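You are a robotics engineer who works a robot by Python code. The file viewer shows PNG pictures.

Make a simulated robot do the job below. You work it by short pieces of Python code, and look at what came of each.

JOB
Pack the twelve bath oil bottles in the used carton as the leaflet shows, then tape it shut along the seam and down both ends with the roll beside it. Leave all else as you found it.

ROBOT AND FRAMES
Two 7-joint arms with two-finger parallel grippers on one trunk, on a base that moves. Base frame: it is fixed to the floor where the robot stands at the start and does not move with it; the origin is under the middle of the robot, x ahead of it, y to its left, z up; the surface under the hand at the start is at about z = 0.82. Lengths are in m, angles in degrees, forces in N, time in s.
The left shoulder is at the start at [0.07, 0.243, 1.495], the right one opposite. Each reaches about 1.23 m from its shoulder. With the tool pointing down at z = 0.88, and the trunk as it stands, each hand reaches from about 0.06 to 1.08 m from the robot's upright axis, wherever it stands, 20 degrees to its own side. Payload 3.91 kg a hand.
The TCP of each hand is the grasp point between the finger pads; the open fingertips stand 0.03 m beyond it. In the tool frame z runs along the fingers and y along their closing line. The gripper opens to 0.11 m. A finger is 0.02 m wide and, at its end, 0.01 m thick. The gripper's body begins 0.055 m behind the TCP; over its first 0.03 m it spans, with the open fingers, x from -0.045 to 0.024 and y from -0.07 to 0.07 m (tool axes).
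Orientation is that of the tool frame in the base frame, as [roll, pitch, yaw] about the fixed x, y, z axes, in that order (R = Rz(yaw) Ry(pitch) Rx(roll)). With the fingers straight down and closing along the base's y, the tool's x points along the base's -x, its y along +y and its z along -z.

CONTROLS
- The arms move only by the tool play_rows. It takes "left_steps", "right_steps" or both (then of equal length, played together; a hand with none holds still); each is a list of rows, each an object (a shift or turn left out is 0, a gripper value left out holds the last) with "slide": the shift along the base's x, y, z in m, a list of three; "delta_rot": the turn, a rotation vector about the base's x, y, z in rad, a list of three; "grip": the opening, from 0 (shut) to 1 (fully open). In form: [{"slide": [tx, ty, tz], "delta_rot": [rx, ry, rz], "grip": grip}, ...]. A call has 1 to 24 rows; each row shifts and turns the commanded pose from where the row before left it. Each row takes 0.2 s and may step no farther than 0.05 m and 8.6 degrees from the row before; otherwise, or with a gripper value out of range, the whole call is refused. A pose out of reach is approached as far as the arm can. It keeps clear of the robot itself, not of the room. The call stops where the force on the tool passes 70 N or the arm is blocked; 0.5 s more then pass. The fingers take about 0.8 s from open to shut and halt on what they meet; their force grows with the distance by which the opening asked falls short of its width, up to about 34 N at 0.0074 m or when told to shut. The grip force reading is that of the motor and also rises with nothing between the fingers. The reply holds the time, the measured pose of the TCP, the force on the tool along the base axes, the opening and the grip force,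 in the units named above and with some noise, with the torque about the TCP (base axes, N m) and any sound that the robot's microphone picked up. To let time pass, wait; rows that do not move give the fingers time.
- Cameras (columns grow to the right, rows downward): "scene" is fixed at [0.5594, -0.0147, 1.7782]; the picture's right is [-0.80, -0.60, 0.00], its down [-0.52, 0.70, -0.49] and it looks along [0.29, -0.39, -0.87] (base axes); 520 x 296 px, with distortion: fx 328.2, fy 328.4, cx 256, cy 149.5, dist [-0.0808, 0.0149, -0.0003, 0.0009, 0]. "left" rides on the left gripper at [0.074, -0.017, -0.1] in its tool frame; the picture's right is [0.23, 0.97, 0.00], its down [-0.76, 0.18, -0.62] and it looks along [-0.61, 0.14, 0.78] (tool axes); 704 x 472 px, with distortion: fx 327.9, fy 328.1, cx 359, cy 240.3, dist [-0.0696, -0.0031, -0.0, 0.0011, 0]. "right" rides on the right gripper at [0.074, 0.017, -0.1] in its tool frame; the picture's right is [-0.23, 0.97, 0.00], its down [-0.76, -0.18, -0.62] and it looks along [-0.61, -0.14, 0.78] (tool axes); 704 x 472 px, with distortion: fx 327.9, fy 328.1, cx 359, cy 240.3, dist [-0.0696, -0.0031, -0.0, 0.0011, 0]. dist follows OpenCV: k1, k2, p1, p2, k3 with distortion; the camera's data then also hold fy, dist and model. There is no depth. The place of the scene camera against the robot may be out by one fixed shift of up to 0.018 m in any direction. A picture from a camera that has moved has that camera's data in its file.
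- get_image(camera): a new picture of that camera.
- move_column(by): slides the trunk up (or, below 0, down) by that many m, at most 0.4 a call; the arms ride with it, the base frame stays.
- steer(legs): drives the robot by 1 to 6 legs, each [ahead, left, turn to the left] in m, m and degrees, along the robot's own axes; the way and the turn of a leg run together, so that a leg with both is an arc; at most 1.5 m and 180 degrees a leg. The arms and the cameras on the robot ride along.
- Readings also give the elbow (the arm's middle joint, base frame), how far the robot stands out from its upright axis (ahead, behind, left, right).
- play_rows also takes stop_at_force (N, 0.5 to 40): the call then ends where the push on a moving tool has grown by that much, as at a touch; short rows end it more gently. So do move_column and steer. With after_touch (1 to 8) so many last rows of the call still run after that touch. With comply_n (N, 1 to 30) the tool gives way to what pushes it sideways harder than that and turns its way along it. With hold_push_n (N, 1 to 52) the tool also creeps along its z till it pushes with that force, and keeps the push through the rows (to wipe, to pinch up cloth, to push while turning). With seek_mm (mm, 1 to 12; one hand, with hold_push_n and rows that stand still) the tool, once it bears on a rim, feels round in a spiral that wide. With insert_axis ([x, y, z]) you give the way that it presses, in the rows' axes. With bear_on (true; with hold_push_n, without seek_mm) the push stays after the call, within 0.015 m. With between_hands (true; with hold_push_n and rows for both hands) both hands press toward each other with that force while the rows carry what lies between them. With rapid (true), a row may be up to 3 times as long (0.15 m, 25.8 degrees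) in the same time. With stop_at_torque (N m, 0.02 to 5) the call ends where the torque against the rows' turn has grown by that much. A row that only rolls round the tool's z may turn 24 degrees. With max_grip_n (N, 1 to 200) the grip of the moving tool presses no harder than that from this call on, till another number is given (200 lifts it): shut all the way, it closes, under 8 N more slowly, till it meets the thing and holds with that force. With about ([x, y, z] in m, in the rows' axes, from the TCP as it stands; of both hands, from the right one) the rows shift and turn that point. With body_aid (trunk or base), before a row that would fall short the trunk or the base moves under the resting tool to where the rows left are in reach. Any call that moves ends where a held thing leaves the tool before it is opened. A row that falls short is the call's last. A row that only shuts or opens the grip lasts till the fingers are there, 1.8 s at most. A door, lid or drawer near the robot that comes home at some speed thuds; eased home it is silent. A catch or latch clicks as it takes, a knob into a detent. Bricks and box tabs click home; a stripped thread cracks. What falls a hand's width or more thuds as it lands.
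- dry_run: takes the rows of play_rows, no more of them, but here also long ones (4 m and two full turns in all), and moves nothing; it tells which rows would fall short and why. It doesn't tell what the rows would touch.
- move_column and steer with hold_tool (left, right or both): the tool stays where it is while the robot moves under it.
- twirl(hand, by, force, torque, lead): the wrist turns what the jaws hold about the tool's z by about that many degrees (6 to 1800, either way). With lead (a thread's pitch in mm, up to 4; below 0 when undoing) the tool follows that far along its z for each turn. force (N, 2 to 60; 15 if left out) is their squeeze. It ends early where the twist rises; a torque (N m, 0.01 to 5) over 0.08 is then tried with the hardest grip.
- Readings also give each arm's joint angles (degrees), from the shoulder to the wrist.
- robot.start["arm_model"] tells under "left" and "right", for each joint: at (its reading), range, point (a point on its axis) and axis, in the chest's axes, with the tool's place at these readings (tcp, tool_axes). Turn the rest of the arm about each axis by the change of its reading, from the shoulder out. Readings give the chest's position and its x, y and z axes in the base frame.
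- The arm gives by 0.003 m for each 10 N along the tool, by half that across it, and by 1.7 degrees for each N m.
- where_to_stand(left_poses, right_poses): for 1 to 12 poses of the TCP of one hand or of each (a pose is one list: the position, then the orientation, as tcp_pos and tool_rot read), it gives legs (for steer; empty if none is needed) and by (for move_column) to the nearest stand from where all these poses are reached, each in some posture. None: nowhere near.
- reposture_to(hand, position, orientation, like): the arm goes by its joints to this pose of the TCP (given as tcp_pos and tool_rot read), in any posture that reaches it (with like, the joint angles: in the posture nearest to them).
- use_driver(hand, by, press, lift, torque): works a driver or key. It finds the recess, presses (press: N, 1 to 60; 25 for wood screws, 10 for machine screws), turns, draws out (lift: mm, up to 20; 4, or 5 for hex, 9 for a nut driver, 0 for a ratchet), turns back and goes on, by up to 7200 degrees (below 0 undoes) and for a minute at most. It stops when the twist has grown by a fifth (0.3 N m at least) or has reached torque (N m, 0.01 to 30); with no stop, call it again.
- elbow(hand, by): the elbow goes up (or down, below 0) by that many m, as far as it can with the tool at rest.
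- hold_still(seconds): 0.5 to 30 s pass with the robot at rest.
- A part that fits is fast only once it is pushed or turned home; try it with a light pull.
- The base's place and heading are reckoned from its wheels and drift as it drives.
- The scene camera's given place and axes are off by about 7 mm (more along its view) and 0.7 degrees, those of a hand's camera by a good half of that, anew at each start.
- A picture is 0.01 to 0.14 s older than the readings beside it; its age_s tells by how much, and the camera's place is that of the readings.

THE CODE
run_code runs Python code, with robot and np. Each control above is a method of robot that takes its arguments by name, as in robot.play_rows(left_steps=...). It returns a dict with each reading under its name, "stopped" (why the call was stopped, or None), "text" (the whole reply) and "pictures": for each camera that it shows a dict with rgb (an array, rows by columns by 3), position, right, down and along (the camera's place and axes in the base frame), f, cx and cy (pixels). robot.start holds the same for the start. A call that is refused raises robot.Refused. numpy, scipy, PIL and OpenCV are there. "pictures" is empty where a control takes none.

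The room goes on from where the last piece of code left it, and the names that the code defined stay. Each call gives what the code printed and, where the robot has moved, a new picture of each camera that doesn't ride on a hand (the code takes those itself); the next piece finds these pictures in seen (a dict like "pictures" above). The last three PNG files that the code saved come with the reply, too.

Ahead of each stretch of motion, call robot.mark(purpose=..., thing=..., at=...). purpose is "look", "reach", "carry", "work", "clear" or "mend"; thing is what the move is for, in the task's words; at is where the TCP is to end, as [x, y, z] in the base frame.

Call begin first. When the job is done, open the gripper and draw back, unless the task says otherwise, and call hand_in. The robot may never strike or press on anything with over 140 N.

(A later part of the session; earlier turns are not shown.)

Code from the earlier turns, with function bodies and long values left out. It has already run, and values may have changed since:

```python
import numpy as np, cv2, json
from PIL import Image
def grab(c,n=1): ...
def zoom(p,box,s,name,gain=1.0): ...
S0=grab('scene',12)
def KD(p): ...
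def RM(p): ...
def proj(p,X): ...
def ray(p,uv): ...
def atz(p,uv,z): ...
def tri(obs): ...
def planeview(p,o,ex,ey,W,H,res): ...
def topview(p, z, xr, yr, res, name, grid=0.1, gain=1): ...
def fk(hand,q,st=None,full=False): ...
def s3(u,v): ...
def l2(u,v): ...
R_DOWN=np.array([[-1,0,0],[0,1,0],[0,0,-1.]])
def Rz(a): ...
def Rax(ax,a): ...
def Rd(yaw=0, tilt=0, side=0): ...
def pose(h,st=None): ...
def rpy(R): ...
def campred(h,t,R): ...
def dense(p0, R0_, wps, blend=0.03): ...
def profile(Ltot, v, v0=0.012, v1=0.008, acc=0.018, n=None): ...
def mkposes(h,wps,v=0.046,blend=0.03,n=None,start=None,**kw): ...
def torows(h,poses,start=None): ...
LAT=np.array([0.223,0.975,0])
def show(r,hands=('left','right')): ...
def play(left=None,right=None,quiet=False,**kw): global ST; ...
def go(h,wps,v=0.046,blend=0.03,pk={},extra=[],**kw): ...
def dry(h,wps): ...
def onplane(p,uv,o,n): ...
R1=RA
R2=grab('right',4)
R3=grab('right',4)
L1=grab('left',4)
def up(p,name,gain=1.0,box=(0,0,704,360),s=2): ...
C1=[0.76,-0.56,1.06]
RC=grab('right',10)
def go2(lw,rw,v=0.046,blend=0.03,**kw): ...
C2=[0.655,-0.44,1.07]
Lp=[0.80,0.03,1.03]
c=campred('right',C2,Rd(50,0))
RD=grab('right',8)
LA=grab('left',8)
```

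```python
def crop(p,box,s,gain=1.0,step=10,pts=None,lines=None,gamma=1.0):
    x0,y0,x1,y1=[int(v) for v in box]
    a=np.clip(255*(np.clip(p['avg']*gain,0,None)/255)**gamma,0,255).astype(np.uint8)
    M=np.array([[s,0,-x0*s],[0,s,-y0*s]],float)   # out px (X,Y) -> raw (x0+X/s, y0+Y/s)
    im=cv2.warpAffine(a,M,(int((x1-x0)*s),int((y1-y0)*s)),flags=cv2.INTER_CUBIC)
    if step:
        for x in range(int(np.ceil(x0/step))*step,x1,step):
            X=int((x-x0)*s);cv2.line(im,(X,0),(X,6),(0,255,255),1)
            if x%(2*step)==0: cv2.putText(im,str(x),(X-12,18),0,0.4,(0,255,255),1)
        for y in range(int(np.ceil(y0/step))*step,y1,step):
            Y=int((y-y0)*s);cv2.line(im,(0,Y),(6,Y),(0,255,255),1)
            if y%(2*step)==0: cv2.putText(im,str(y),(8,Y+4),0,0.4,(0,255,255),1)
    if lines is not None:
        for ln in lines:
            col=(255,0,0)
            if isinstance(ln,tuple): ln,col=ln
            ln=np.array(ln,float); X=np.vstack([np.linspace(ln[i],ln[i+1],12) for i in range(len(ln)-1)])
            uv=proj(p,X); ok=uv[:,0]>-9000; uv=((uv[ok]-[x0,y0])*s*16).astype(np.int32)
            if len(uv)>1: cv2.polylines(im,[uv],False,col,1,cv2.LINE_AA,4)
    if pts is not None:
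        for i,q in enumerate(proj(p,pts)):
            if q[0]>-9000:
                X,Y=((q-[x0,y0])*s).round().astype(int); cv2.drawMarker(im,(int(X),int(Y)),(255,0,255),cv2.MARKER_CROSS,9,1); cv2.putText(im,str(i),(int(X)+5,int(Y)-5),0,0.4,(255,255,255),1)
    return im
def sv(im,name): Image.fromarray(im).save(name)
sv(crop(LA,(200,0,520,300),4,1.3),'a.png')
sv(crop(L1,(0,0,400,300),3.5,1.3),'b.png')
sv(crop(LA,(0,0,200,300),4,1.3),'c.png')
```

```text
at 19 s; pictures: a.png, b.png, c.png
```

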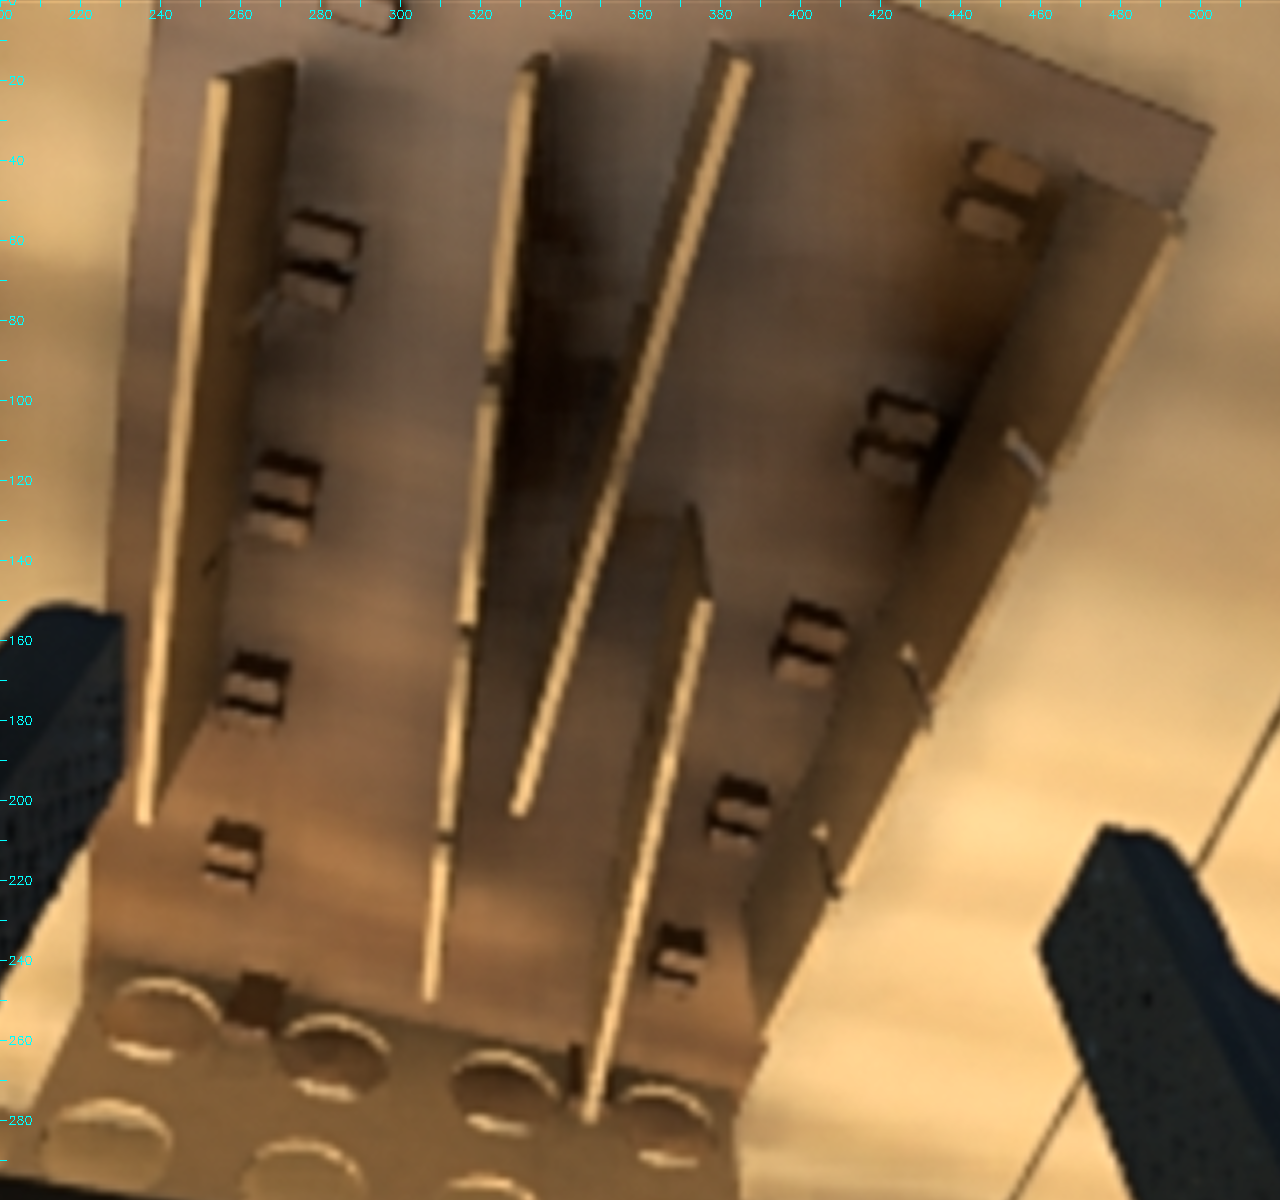

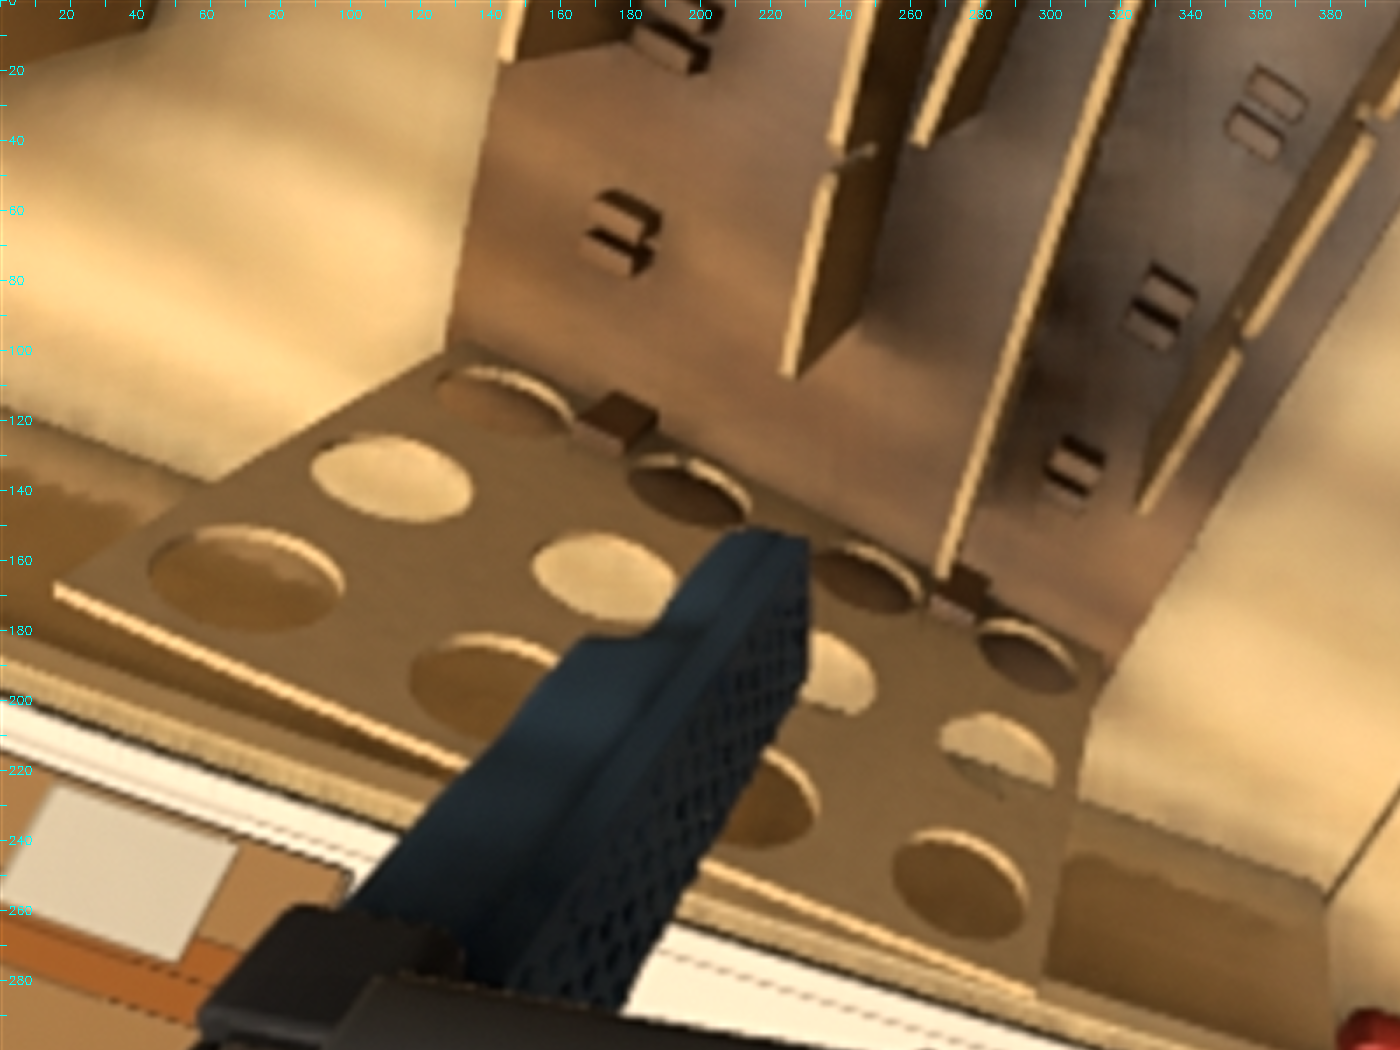

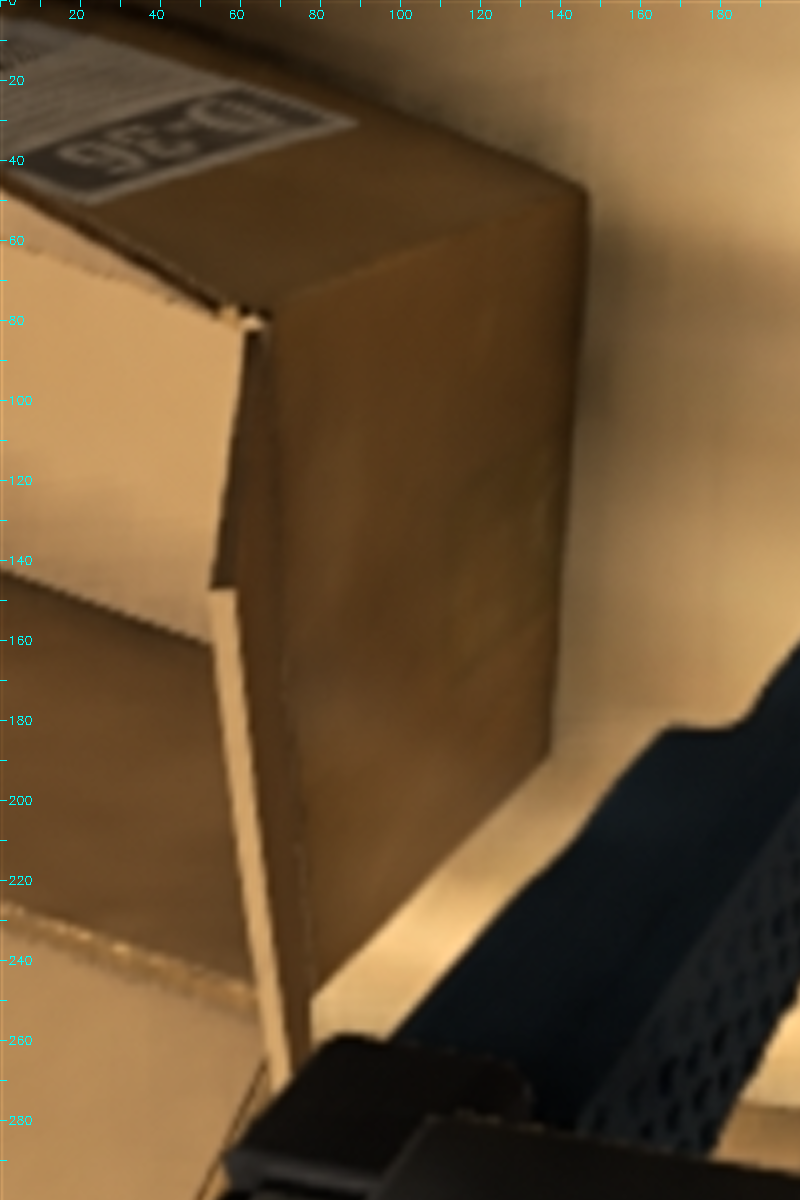

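```python
def px(o,s): return lambda X,Y:[o[0]+X/s,o[1]+Y/s]
a=px((200,0),4);b=px((0,0),3.5);c=px((0,0),4)
OBS={}
def ob(name,p,uv): OBS.setdefault(name,[]).append((p,uv))
for n,ua,ub in [('D1f',(144,826),(507,62)),('D2f',(429,1001),(788,376)),('D2s3',(446,837),(831,163)),('D3f',(518,815),(919,146)),('D4f',(590,1122),(942,576)),('D5s3',(838,891),(1243,342)),('D5s2',(929,717),(1378,129))]:
    ob(n,LA,a(*ua));ob(n,L1,b(*ub));print(n,tri(OBS[n]))
for n,ua in [('D1n',(218,80)),('D2n',(528,70)),('D3n',(741,60)),('D4n',(703,599)),('D5n',(1180,222)),('D2s1',(494,372)),('D2s2',(467,631)),('D5s1',(1043,483))]:
    ob(n,LA,a(*ua))
sv(crop(RD,(260,130,520,340),5,1.6),'a.png')
sv(crop(RC,(480,0,704,260),5,1.6),'b.png')
sv(crop(S0,(175,125,315,250),9,1.2),'c.png')
```

```text
D1f (array([ 0.8763, -0.0788,  0.886 ]), [0.0008, 0.0008])
D2f (array([ 0.9309, -0.0217,  0.8842]), [0.0008, 0.0008])
D2s3 (array([ 0.8847, -0.0128,  0.882 ]), [0.0002, 0.0002])
D3f (array([0.8778, 0.0051, 0.8843]), [0.0008, 0.0008])
D4f (array([0.9732, 0.0163, 0.8857]), [0.001, 0.001])
D5s3 (array([0.9032, 0.0782, 0.8813]), [0.001, 0.001])
D5s2 (array([0.8553, 0.0947, 0.886 ]), [0.0018, 0.0018])
at 19 s; pictures: a.png, b.png, c.png
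```

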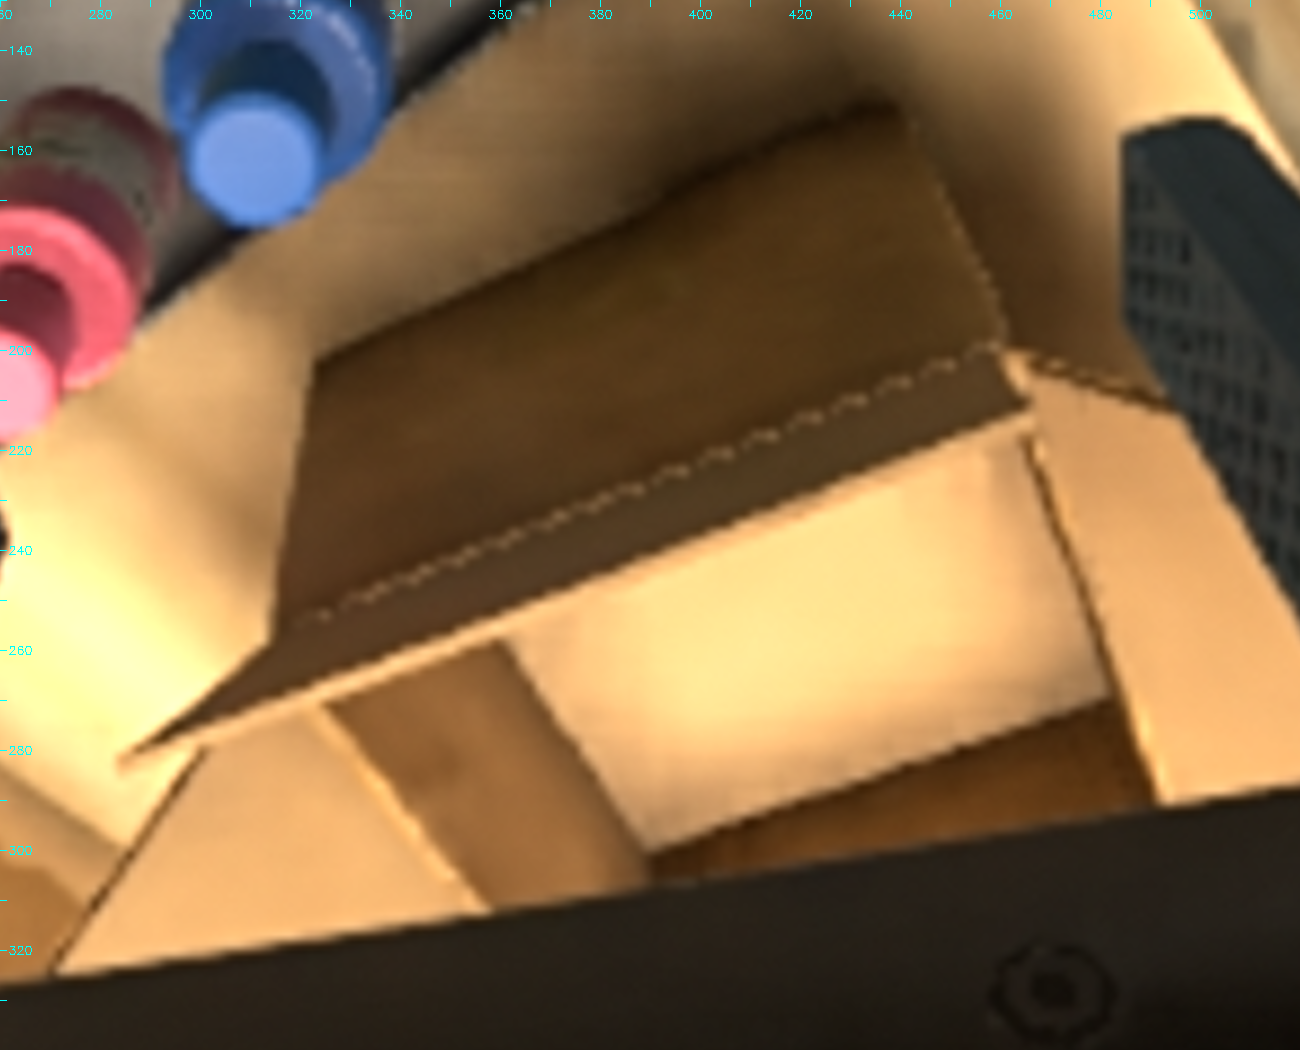

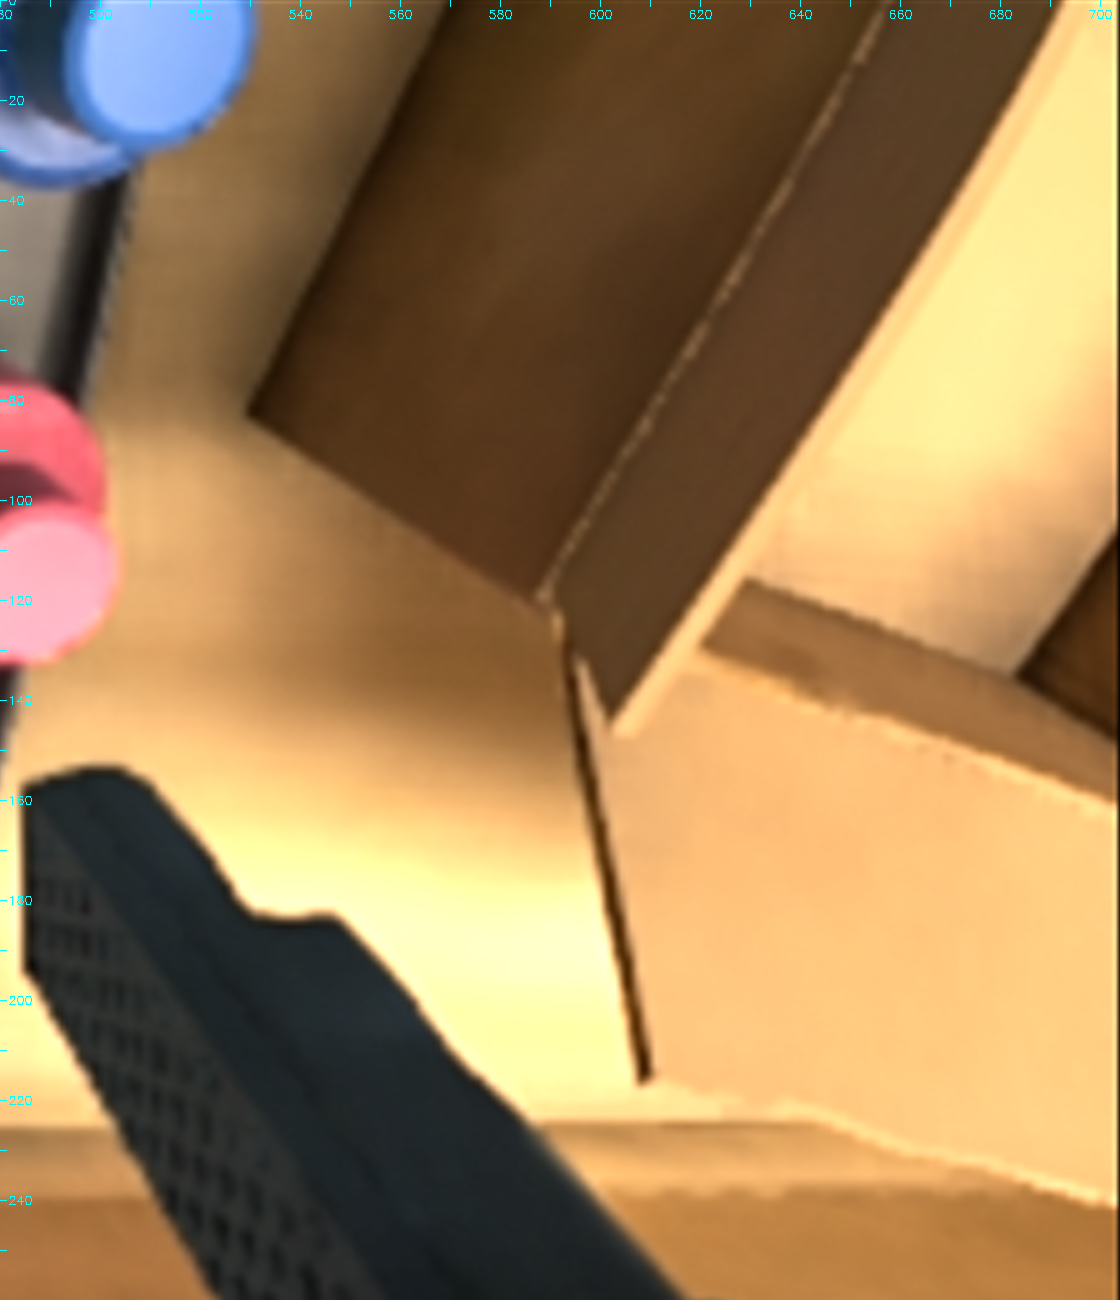

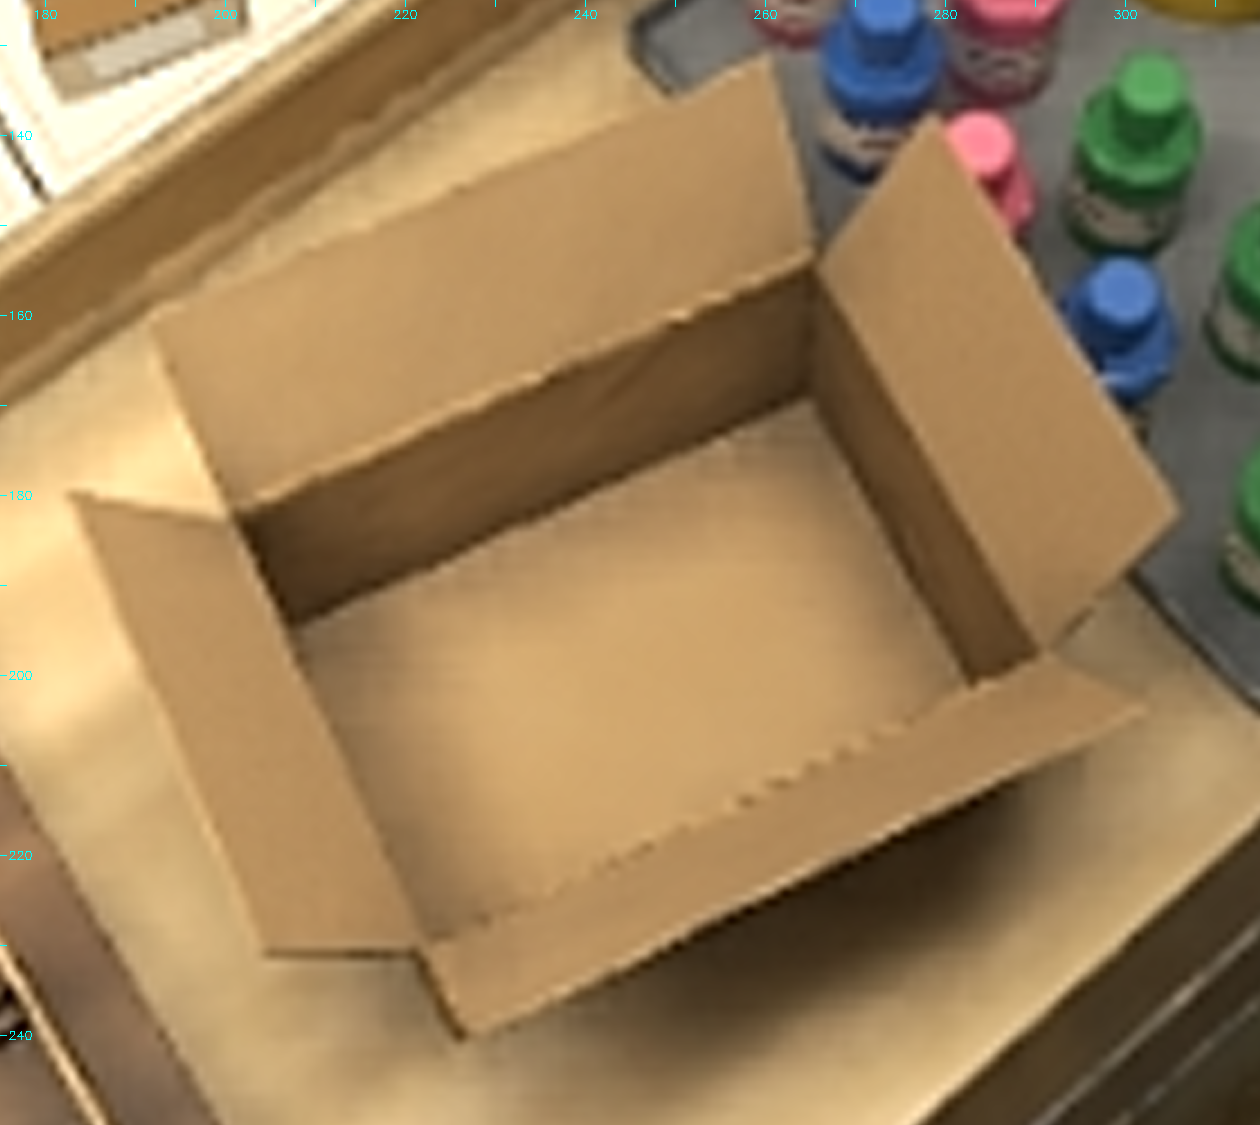

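```python
sv(crop(RD,(130,0,420,280),4.5,1.2),'a.png')
sv(crop(RC,(130,0,550,270),3.5,1.2),'b.png')
sv(crop(R3,(380,40,704,330),4,1.4),'c.png')
```

```text
at 19 s; pictures: a.png, b.png, c.png
```

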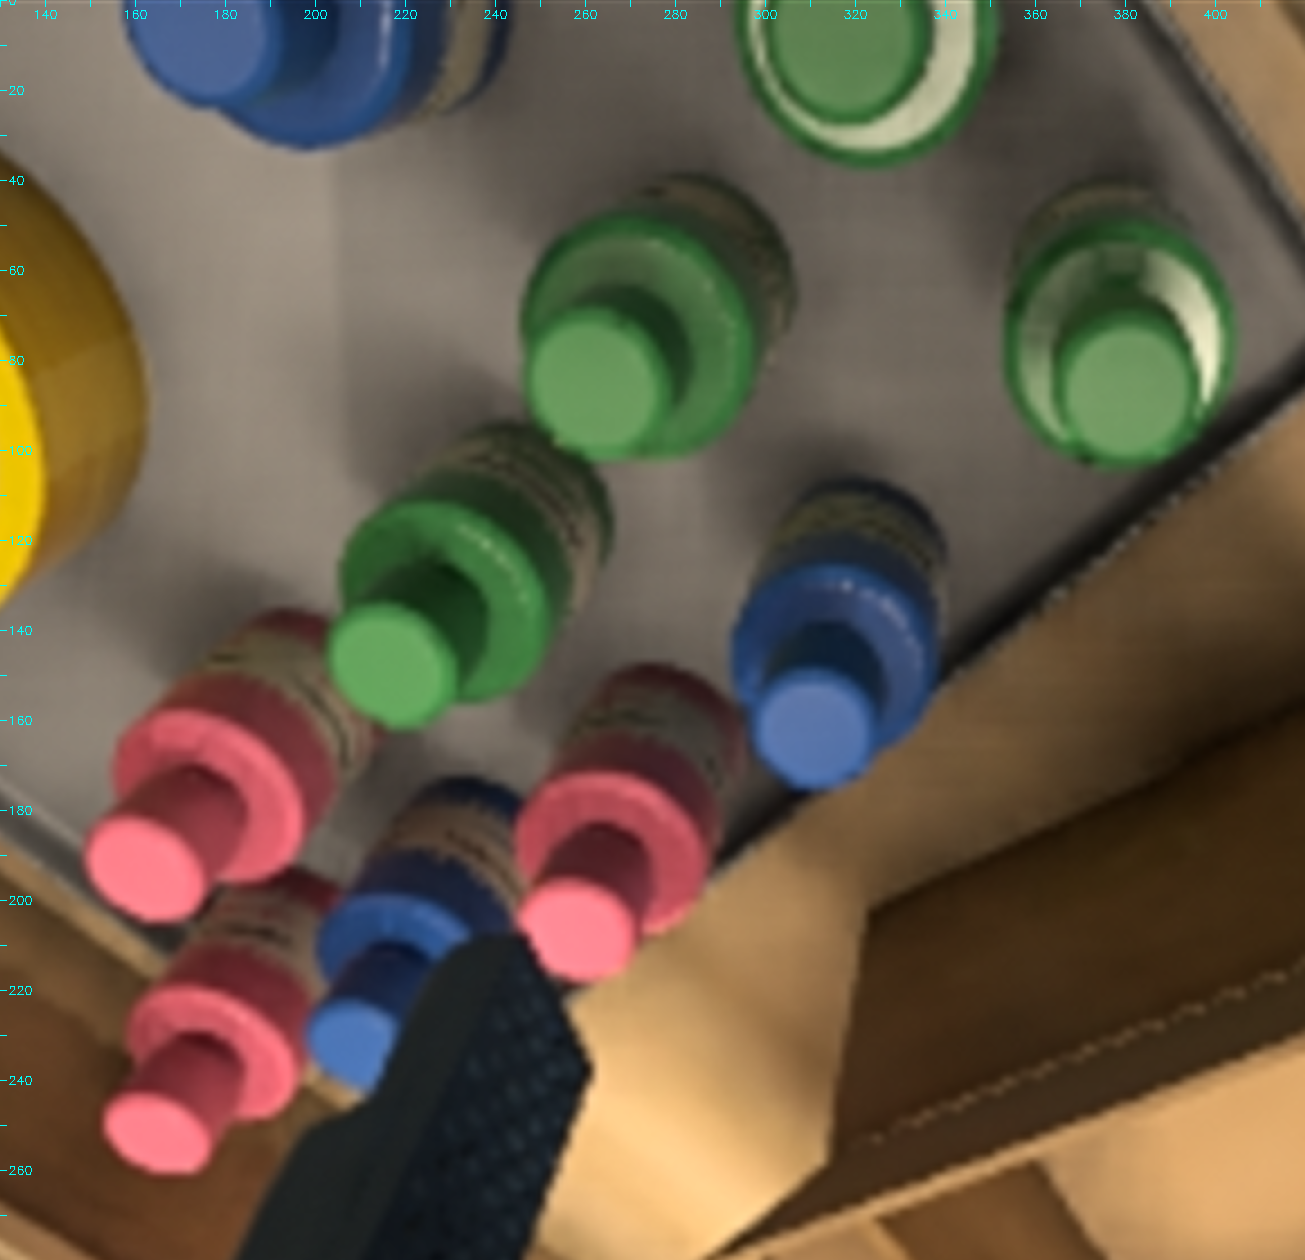

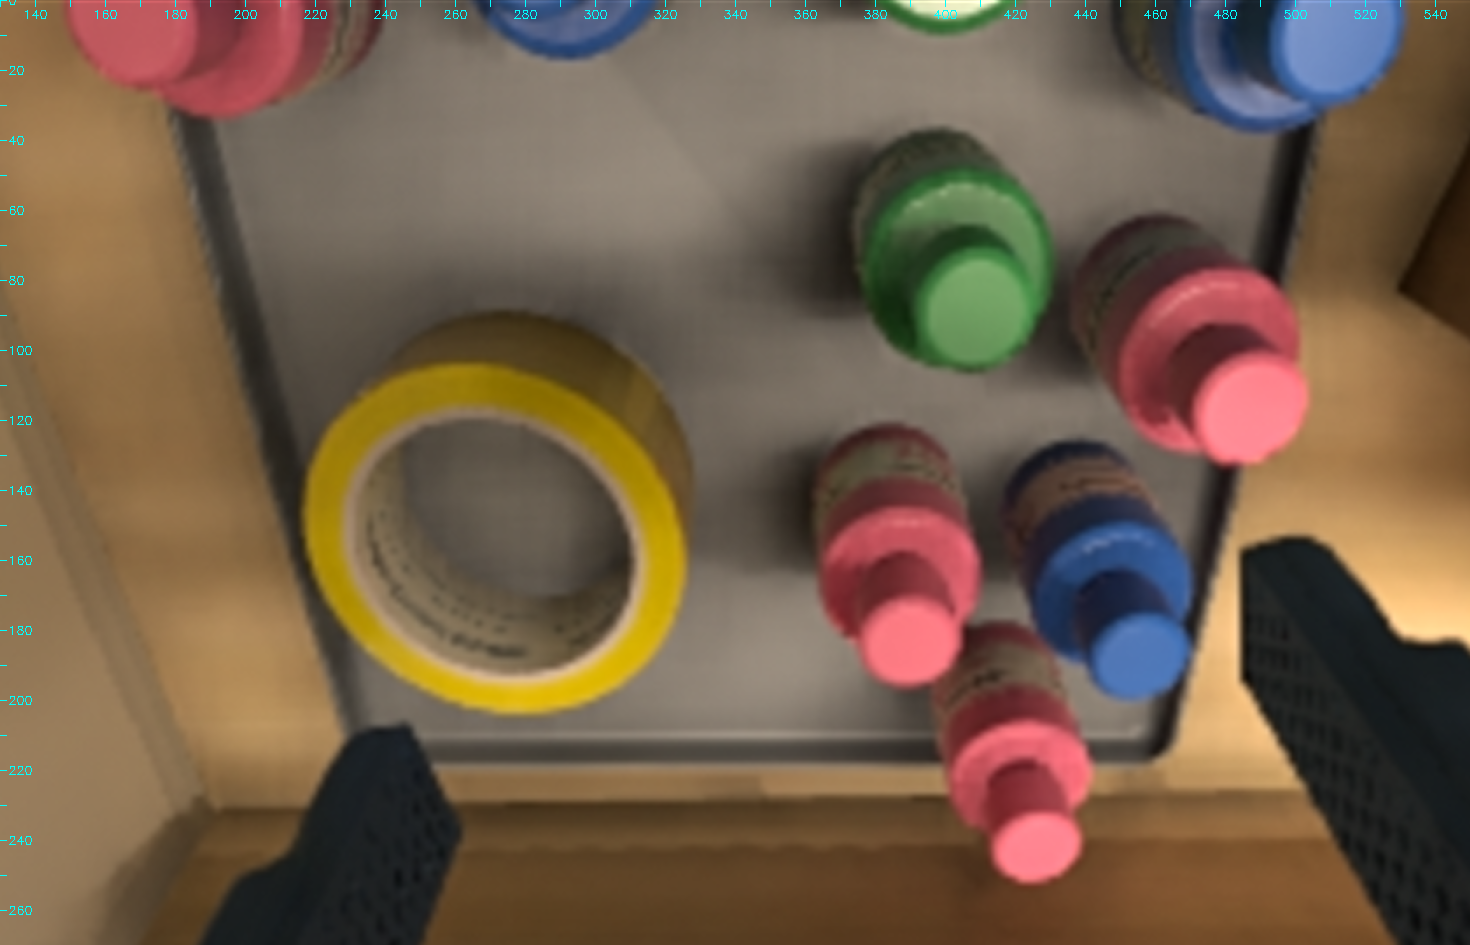

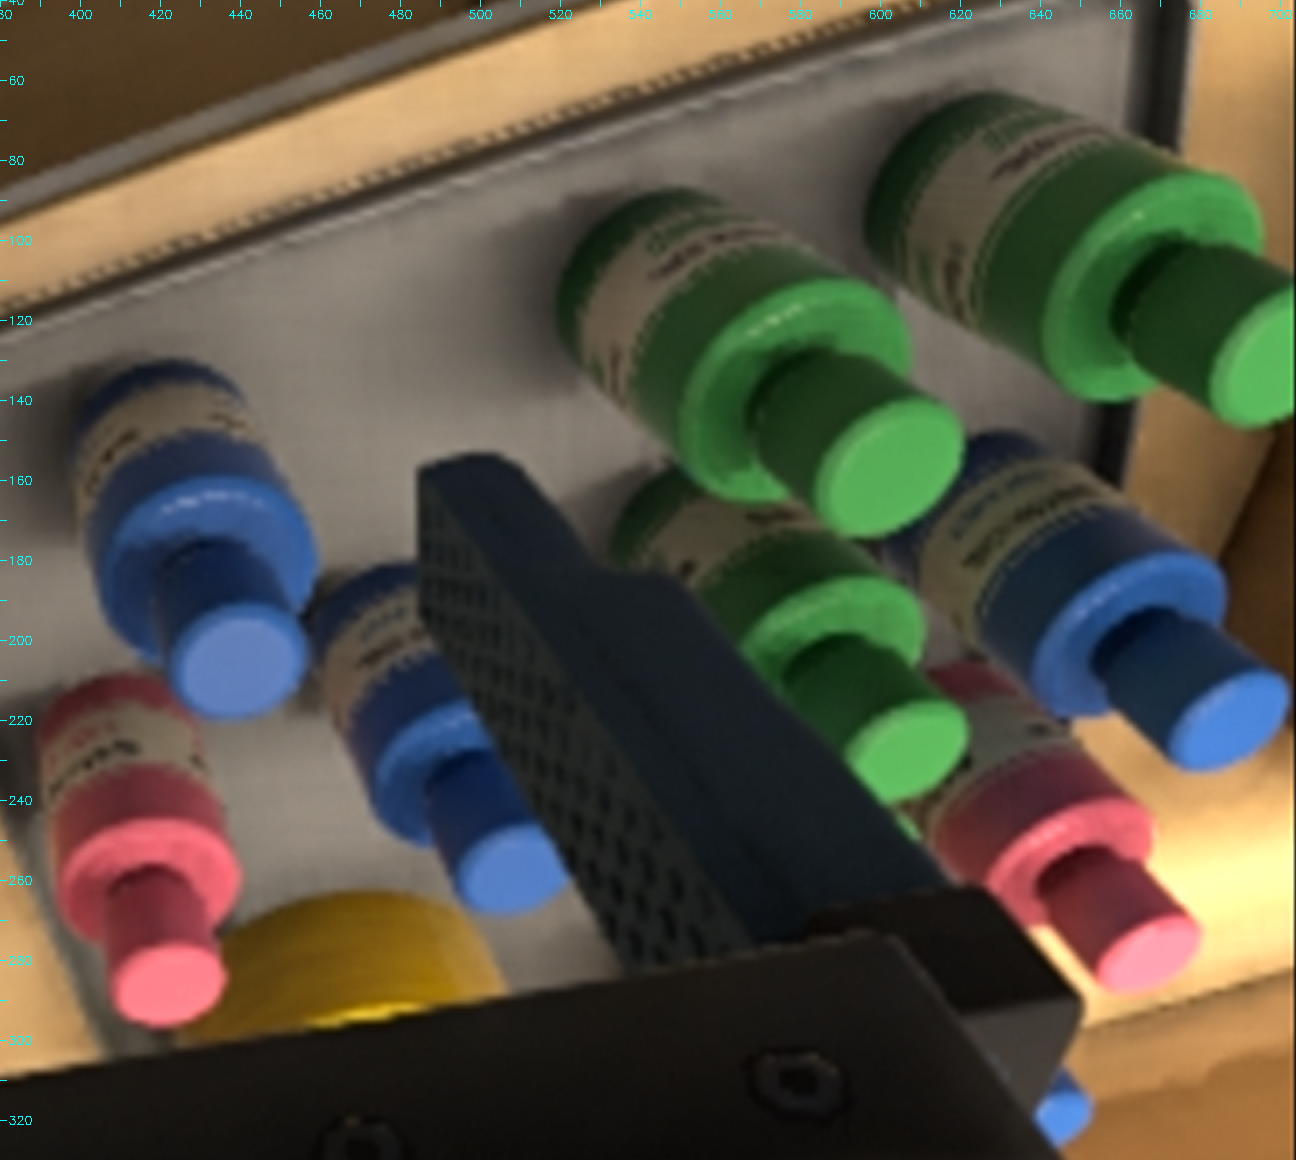

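```python
sv(crop(S0,(250,95,380,200),10,1.1),'a.png')
sv(crop(S0,(90,180,230,296),9,1.2),'b.png')
sv(crop(R2,(260,90,640,300),3.5,1.4),'c.png')
```

```text
at 19 s; pictures: a.png, b.png, c.png
```

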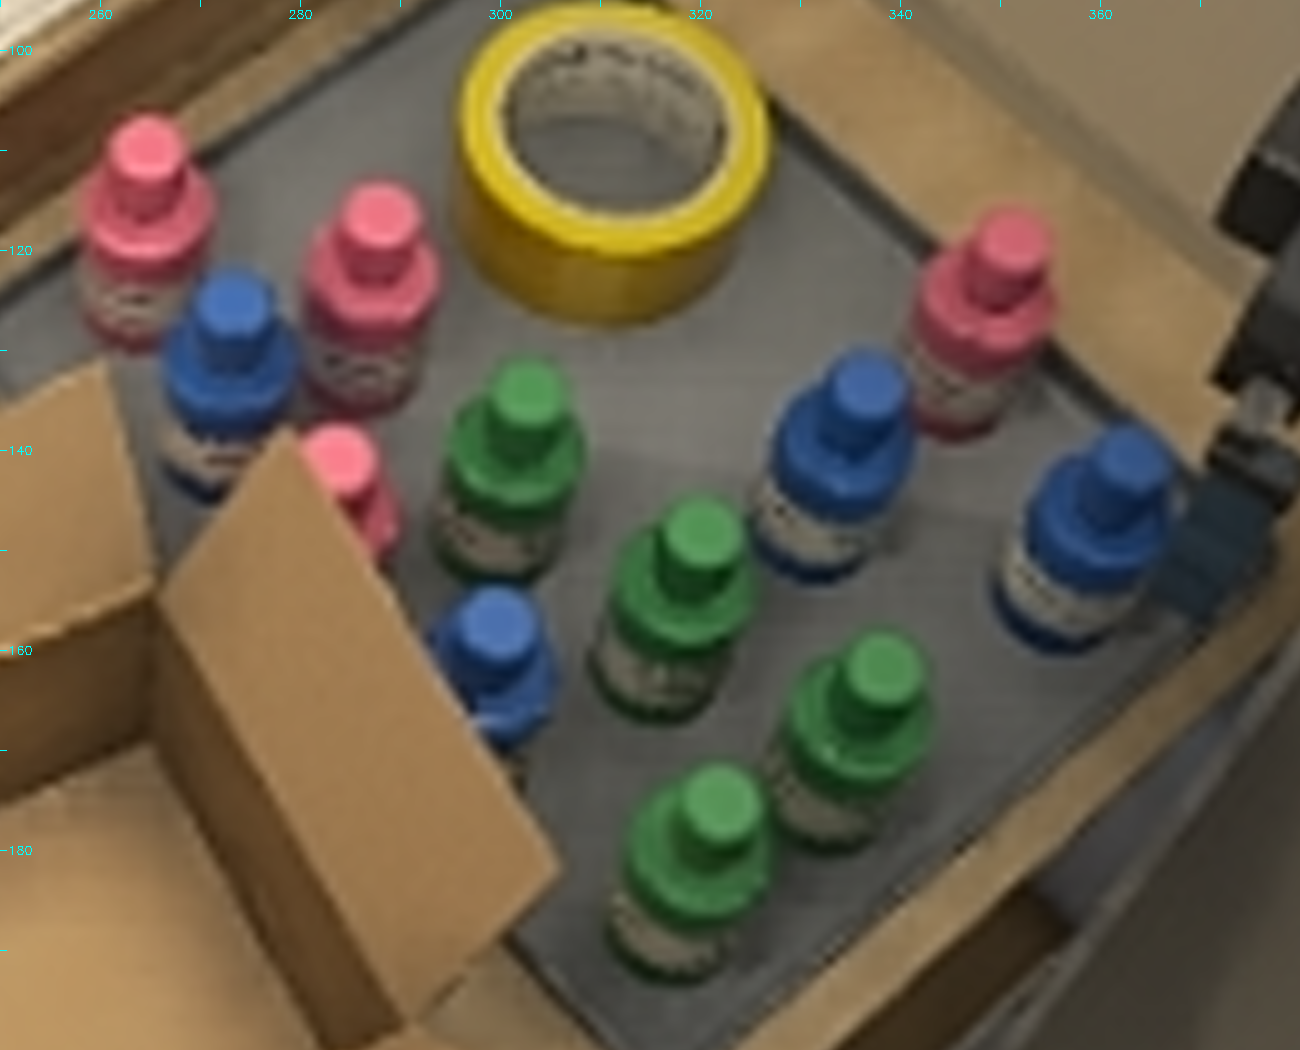

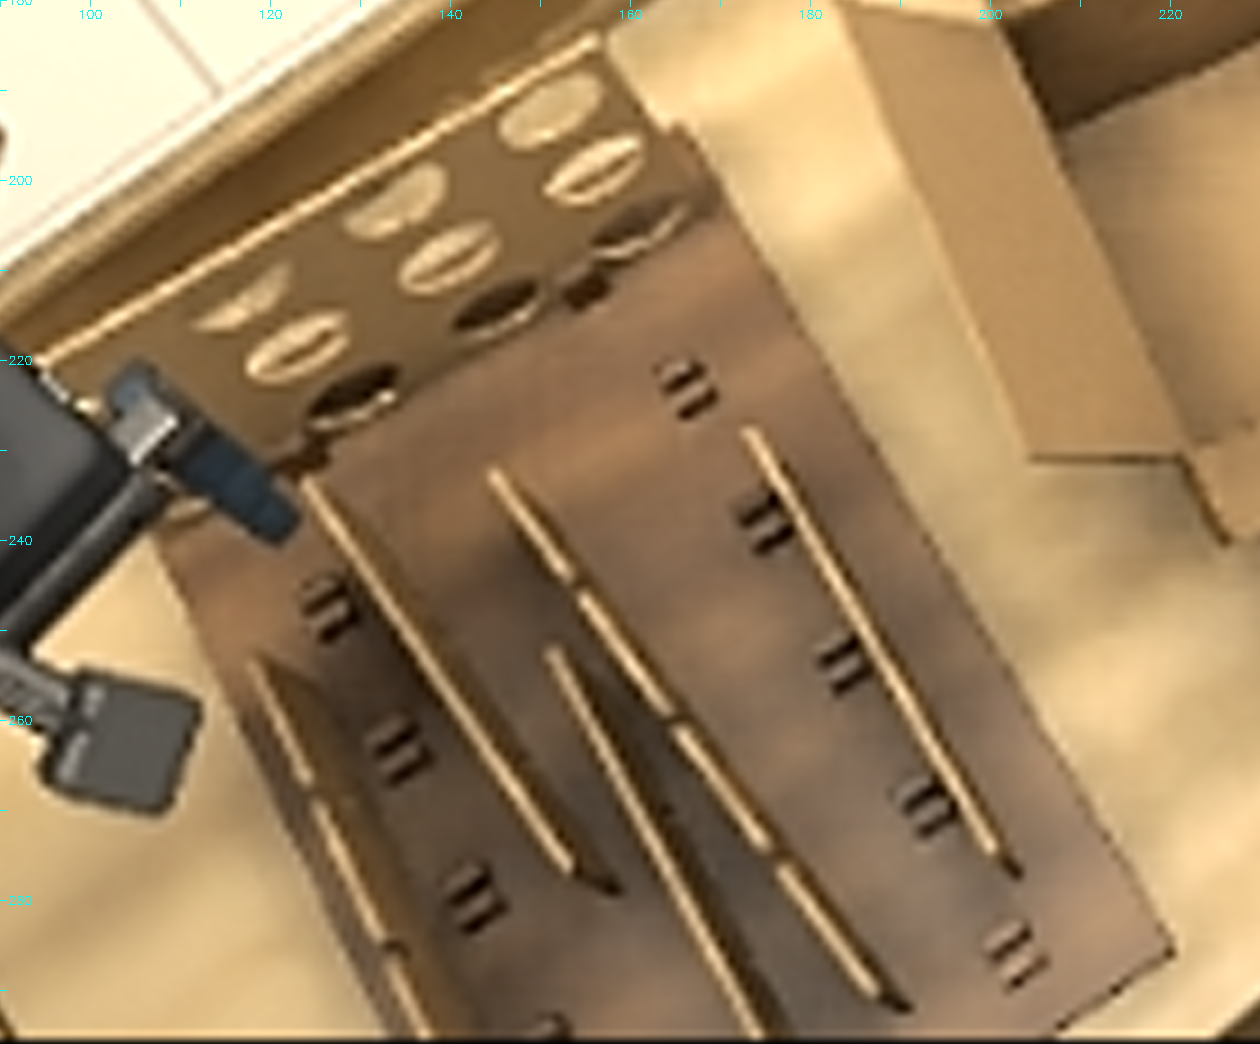

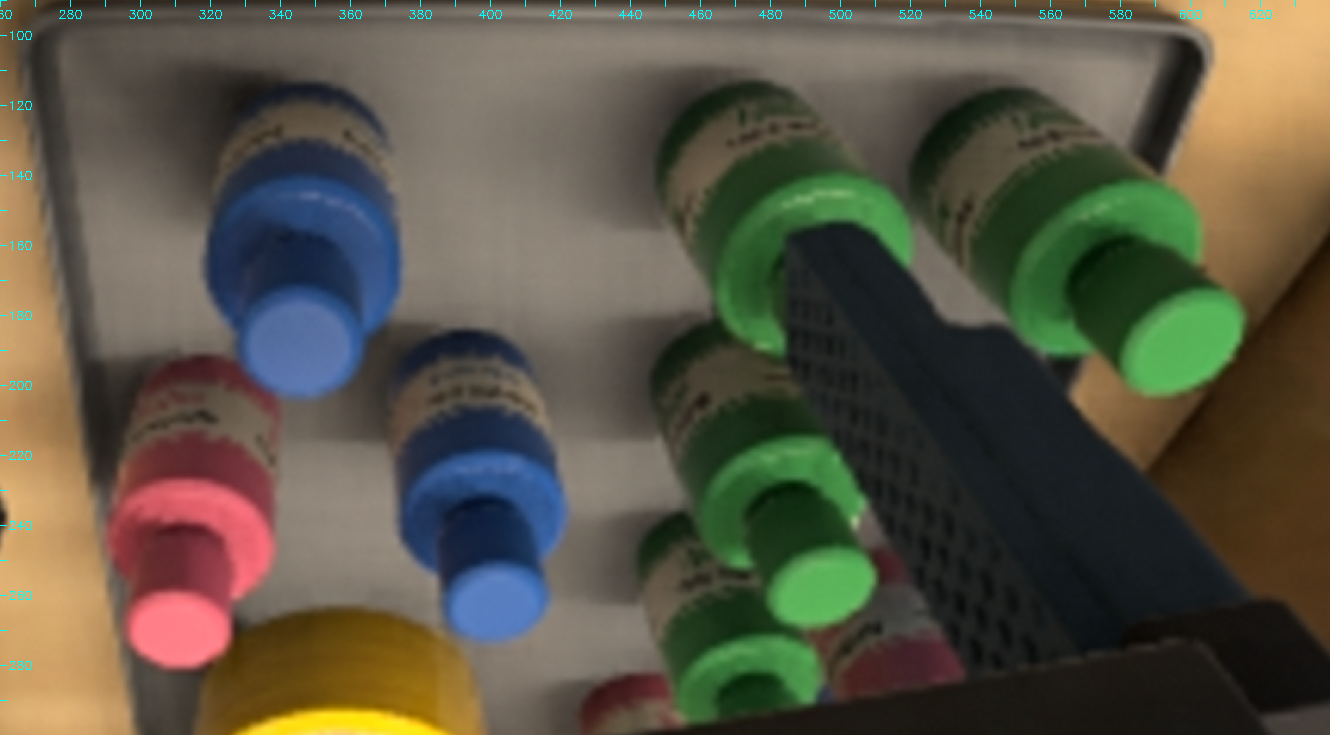

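```python
for h in ['left','right']:
    for i in range(4):
        r=robot.get_image(camera=h);p=r['pictures'][h]
        print(h,p['position'],p['along'],p['right'])
    t,R=pose(h);print('   from reading',t+R@np.array([0.0741,-0.0171 if h=='left' else 0.0171,-0.1]))
print(r.keys(),r['text'])
print(LA['position'],RD['position'])
```

```text
left [0.7232 0.0339 1.1327] [ 0.6219 -0.0148 -0.783 ] [0.0306 0.9995 0.0054]
left [0.7232 0.0339 1.1327] [ 0.6219 -0.0148 -0.783 ] [0.0306 0.9995 0.0054]
left [0.7232 0.0339 1.1327] [ 0.6219 -0.0148 -0.783 ] [0.0306 0.9995 0.0054]
left [0.7232 0.0339 1.1327] [ 0.6219 -0.0148 -0.783 ] [0.0306 0.9995 0.0054]
   from reading [0.7223 0.0346 1.1326]
right [ 0.5943 -0.4834  1.1722] [ 0.5065  0.3706 -0.7785] [-0.5957  0.8032 -0.0052]
right [ 0.5943 -0.4834  1.1722] [ 0.5065  0.3706 -0.7785] [-0.5957  0.8032 -0.0052]
right [ 0.5943 -0.4834  1.1722] [ 0.5065  0.3706 -0.7785] [-0.5957  0.8032 -0.0052]
right [ 0.5943 -0.4834  1.1722] [ 0.5065  0.3706 -0.7785] [-0.5957  0.8032 -0.0052]
   from reading [ 0.5947 -0.4846  1.1709]
dict_keys(['stopped', 'text', 'taken', 'pictures']) taken
[0.7232 0.0339 1.1327] [ 0.5943 -0.4834  1.1722]
at 19 s; pictures: none, as the robot has not moved
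```

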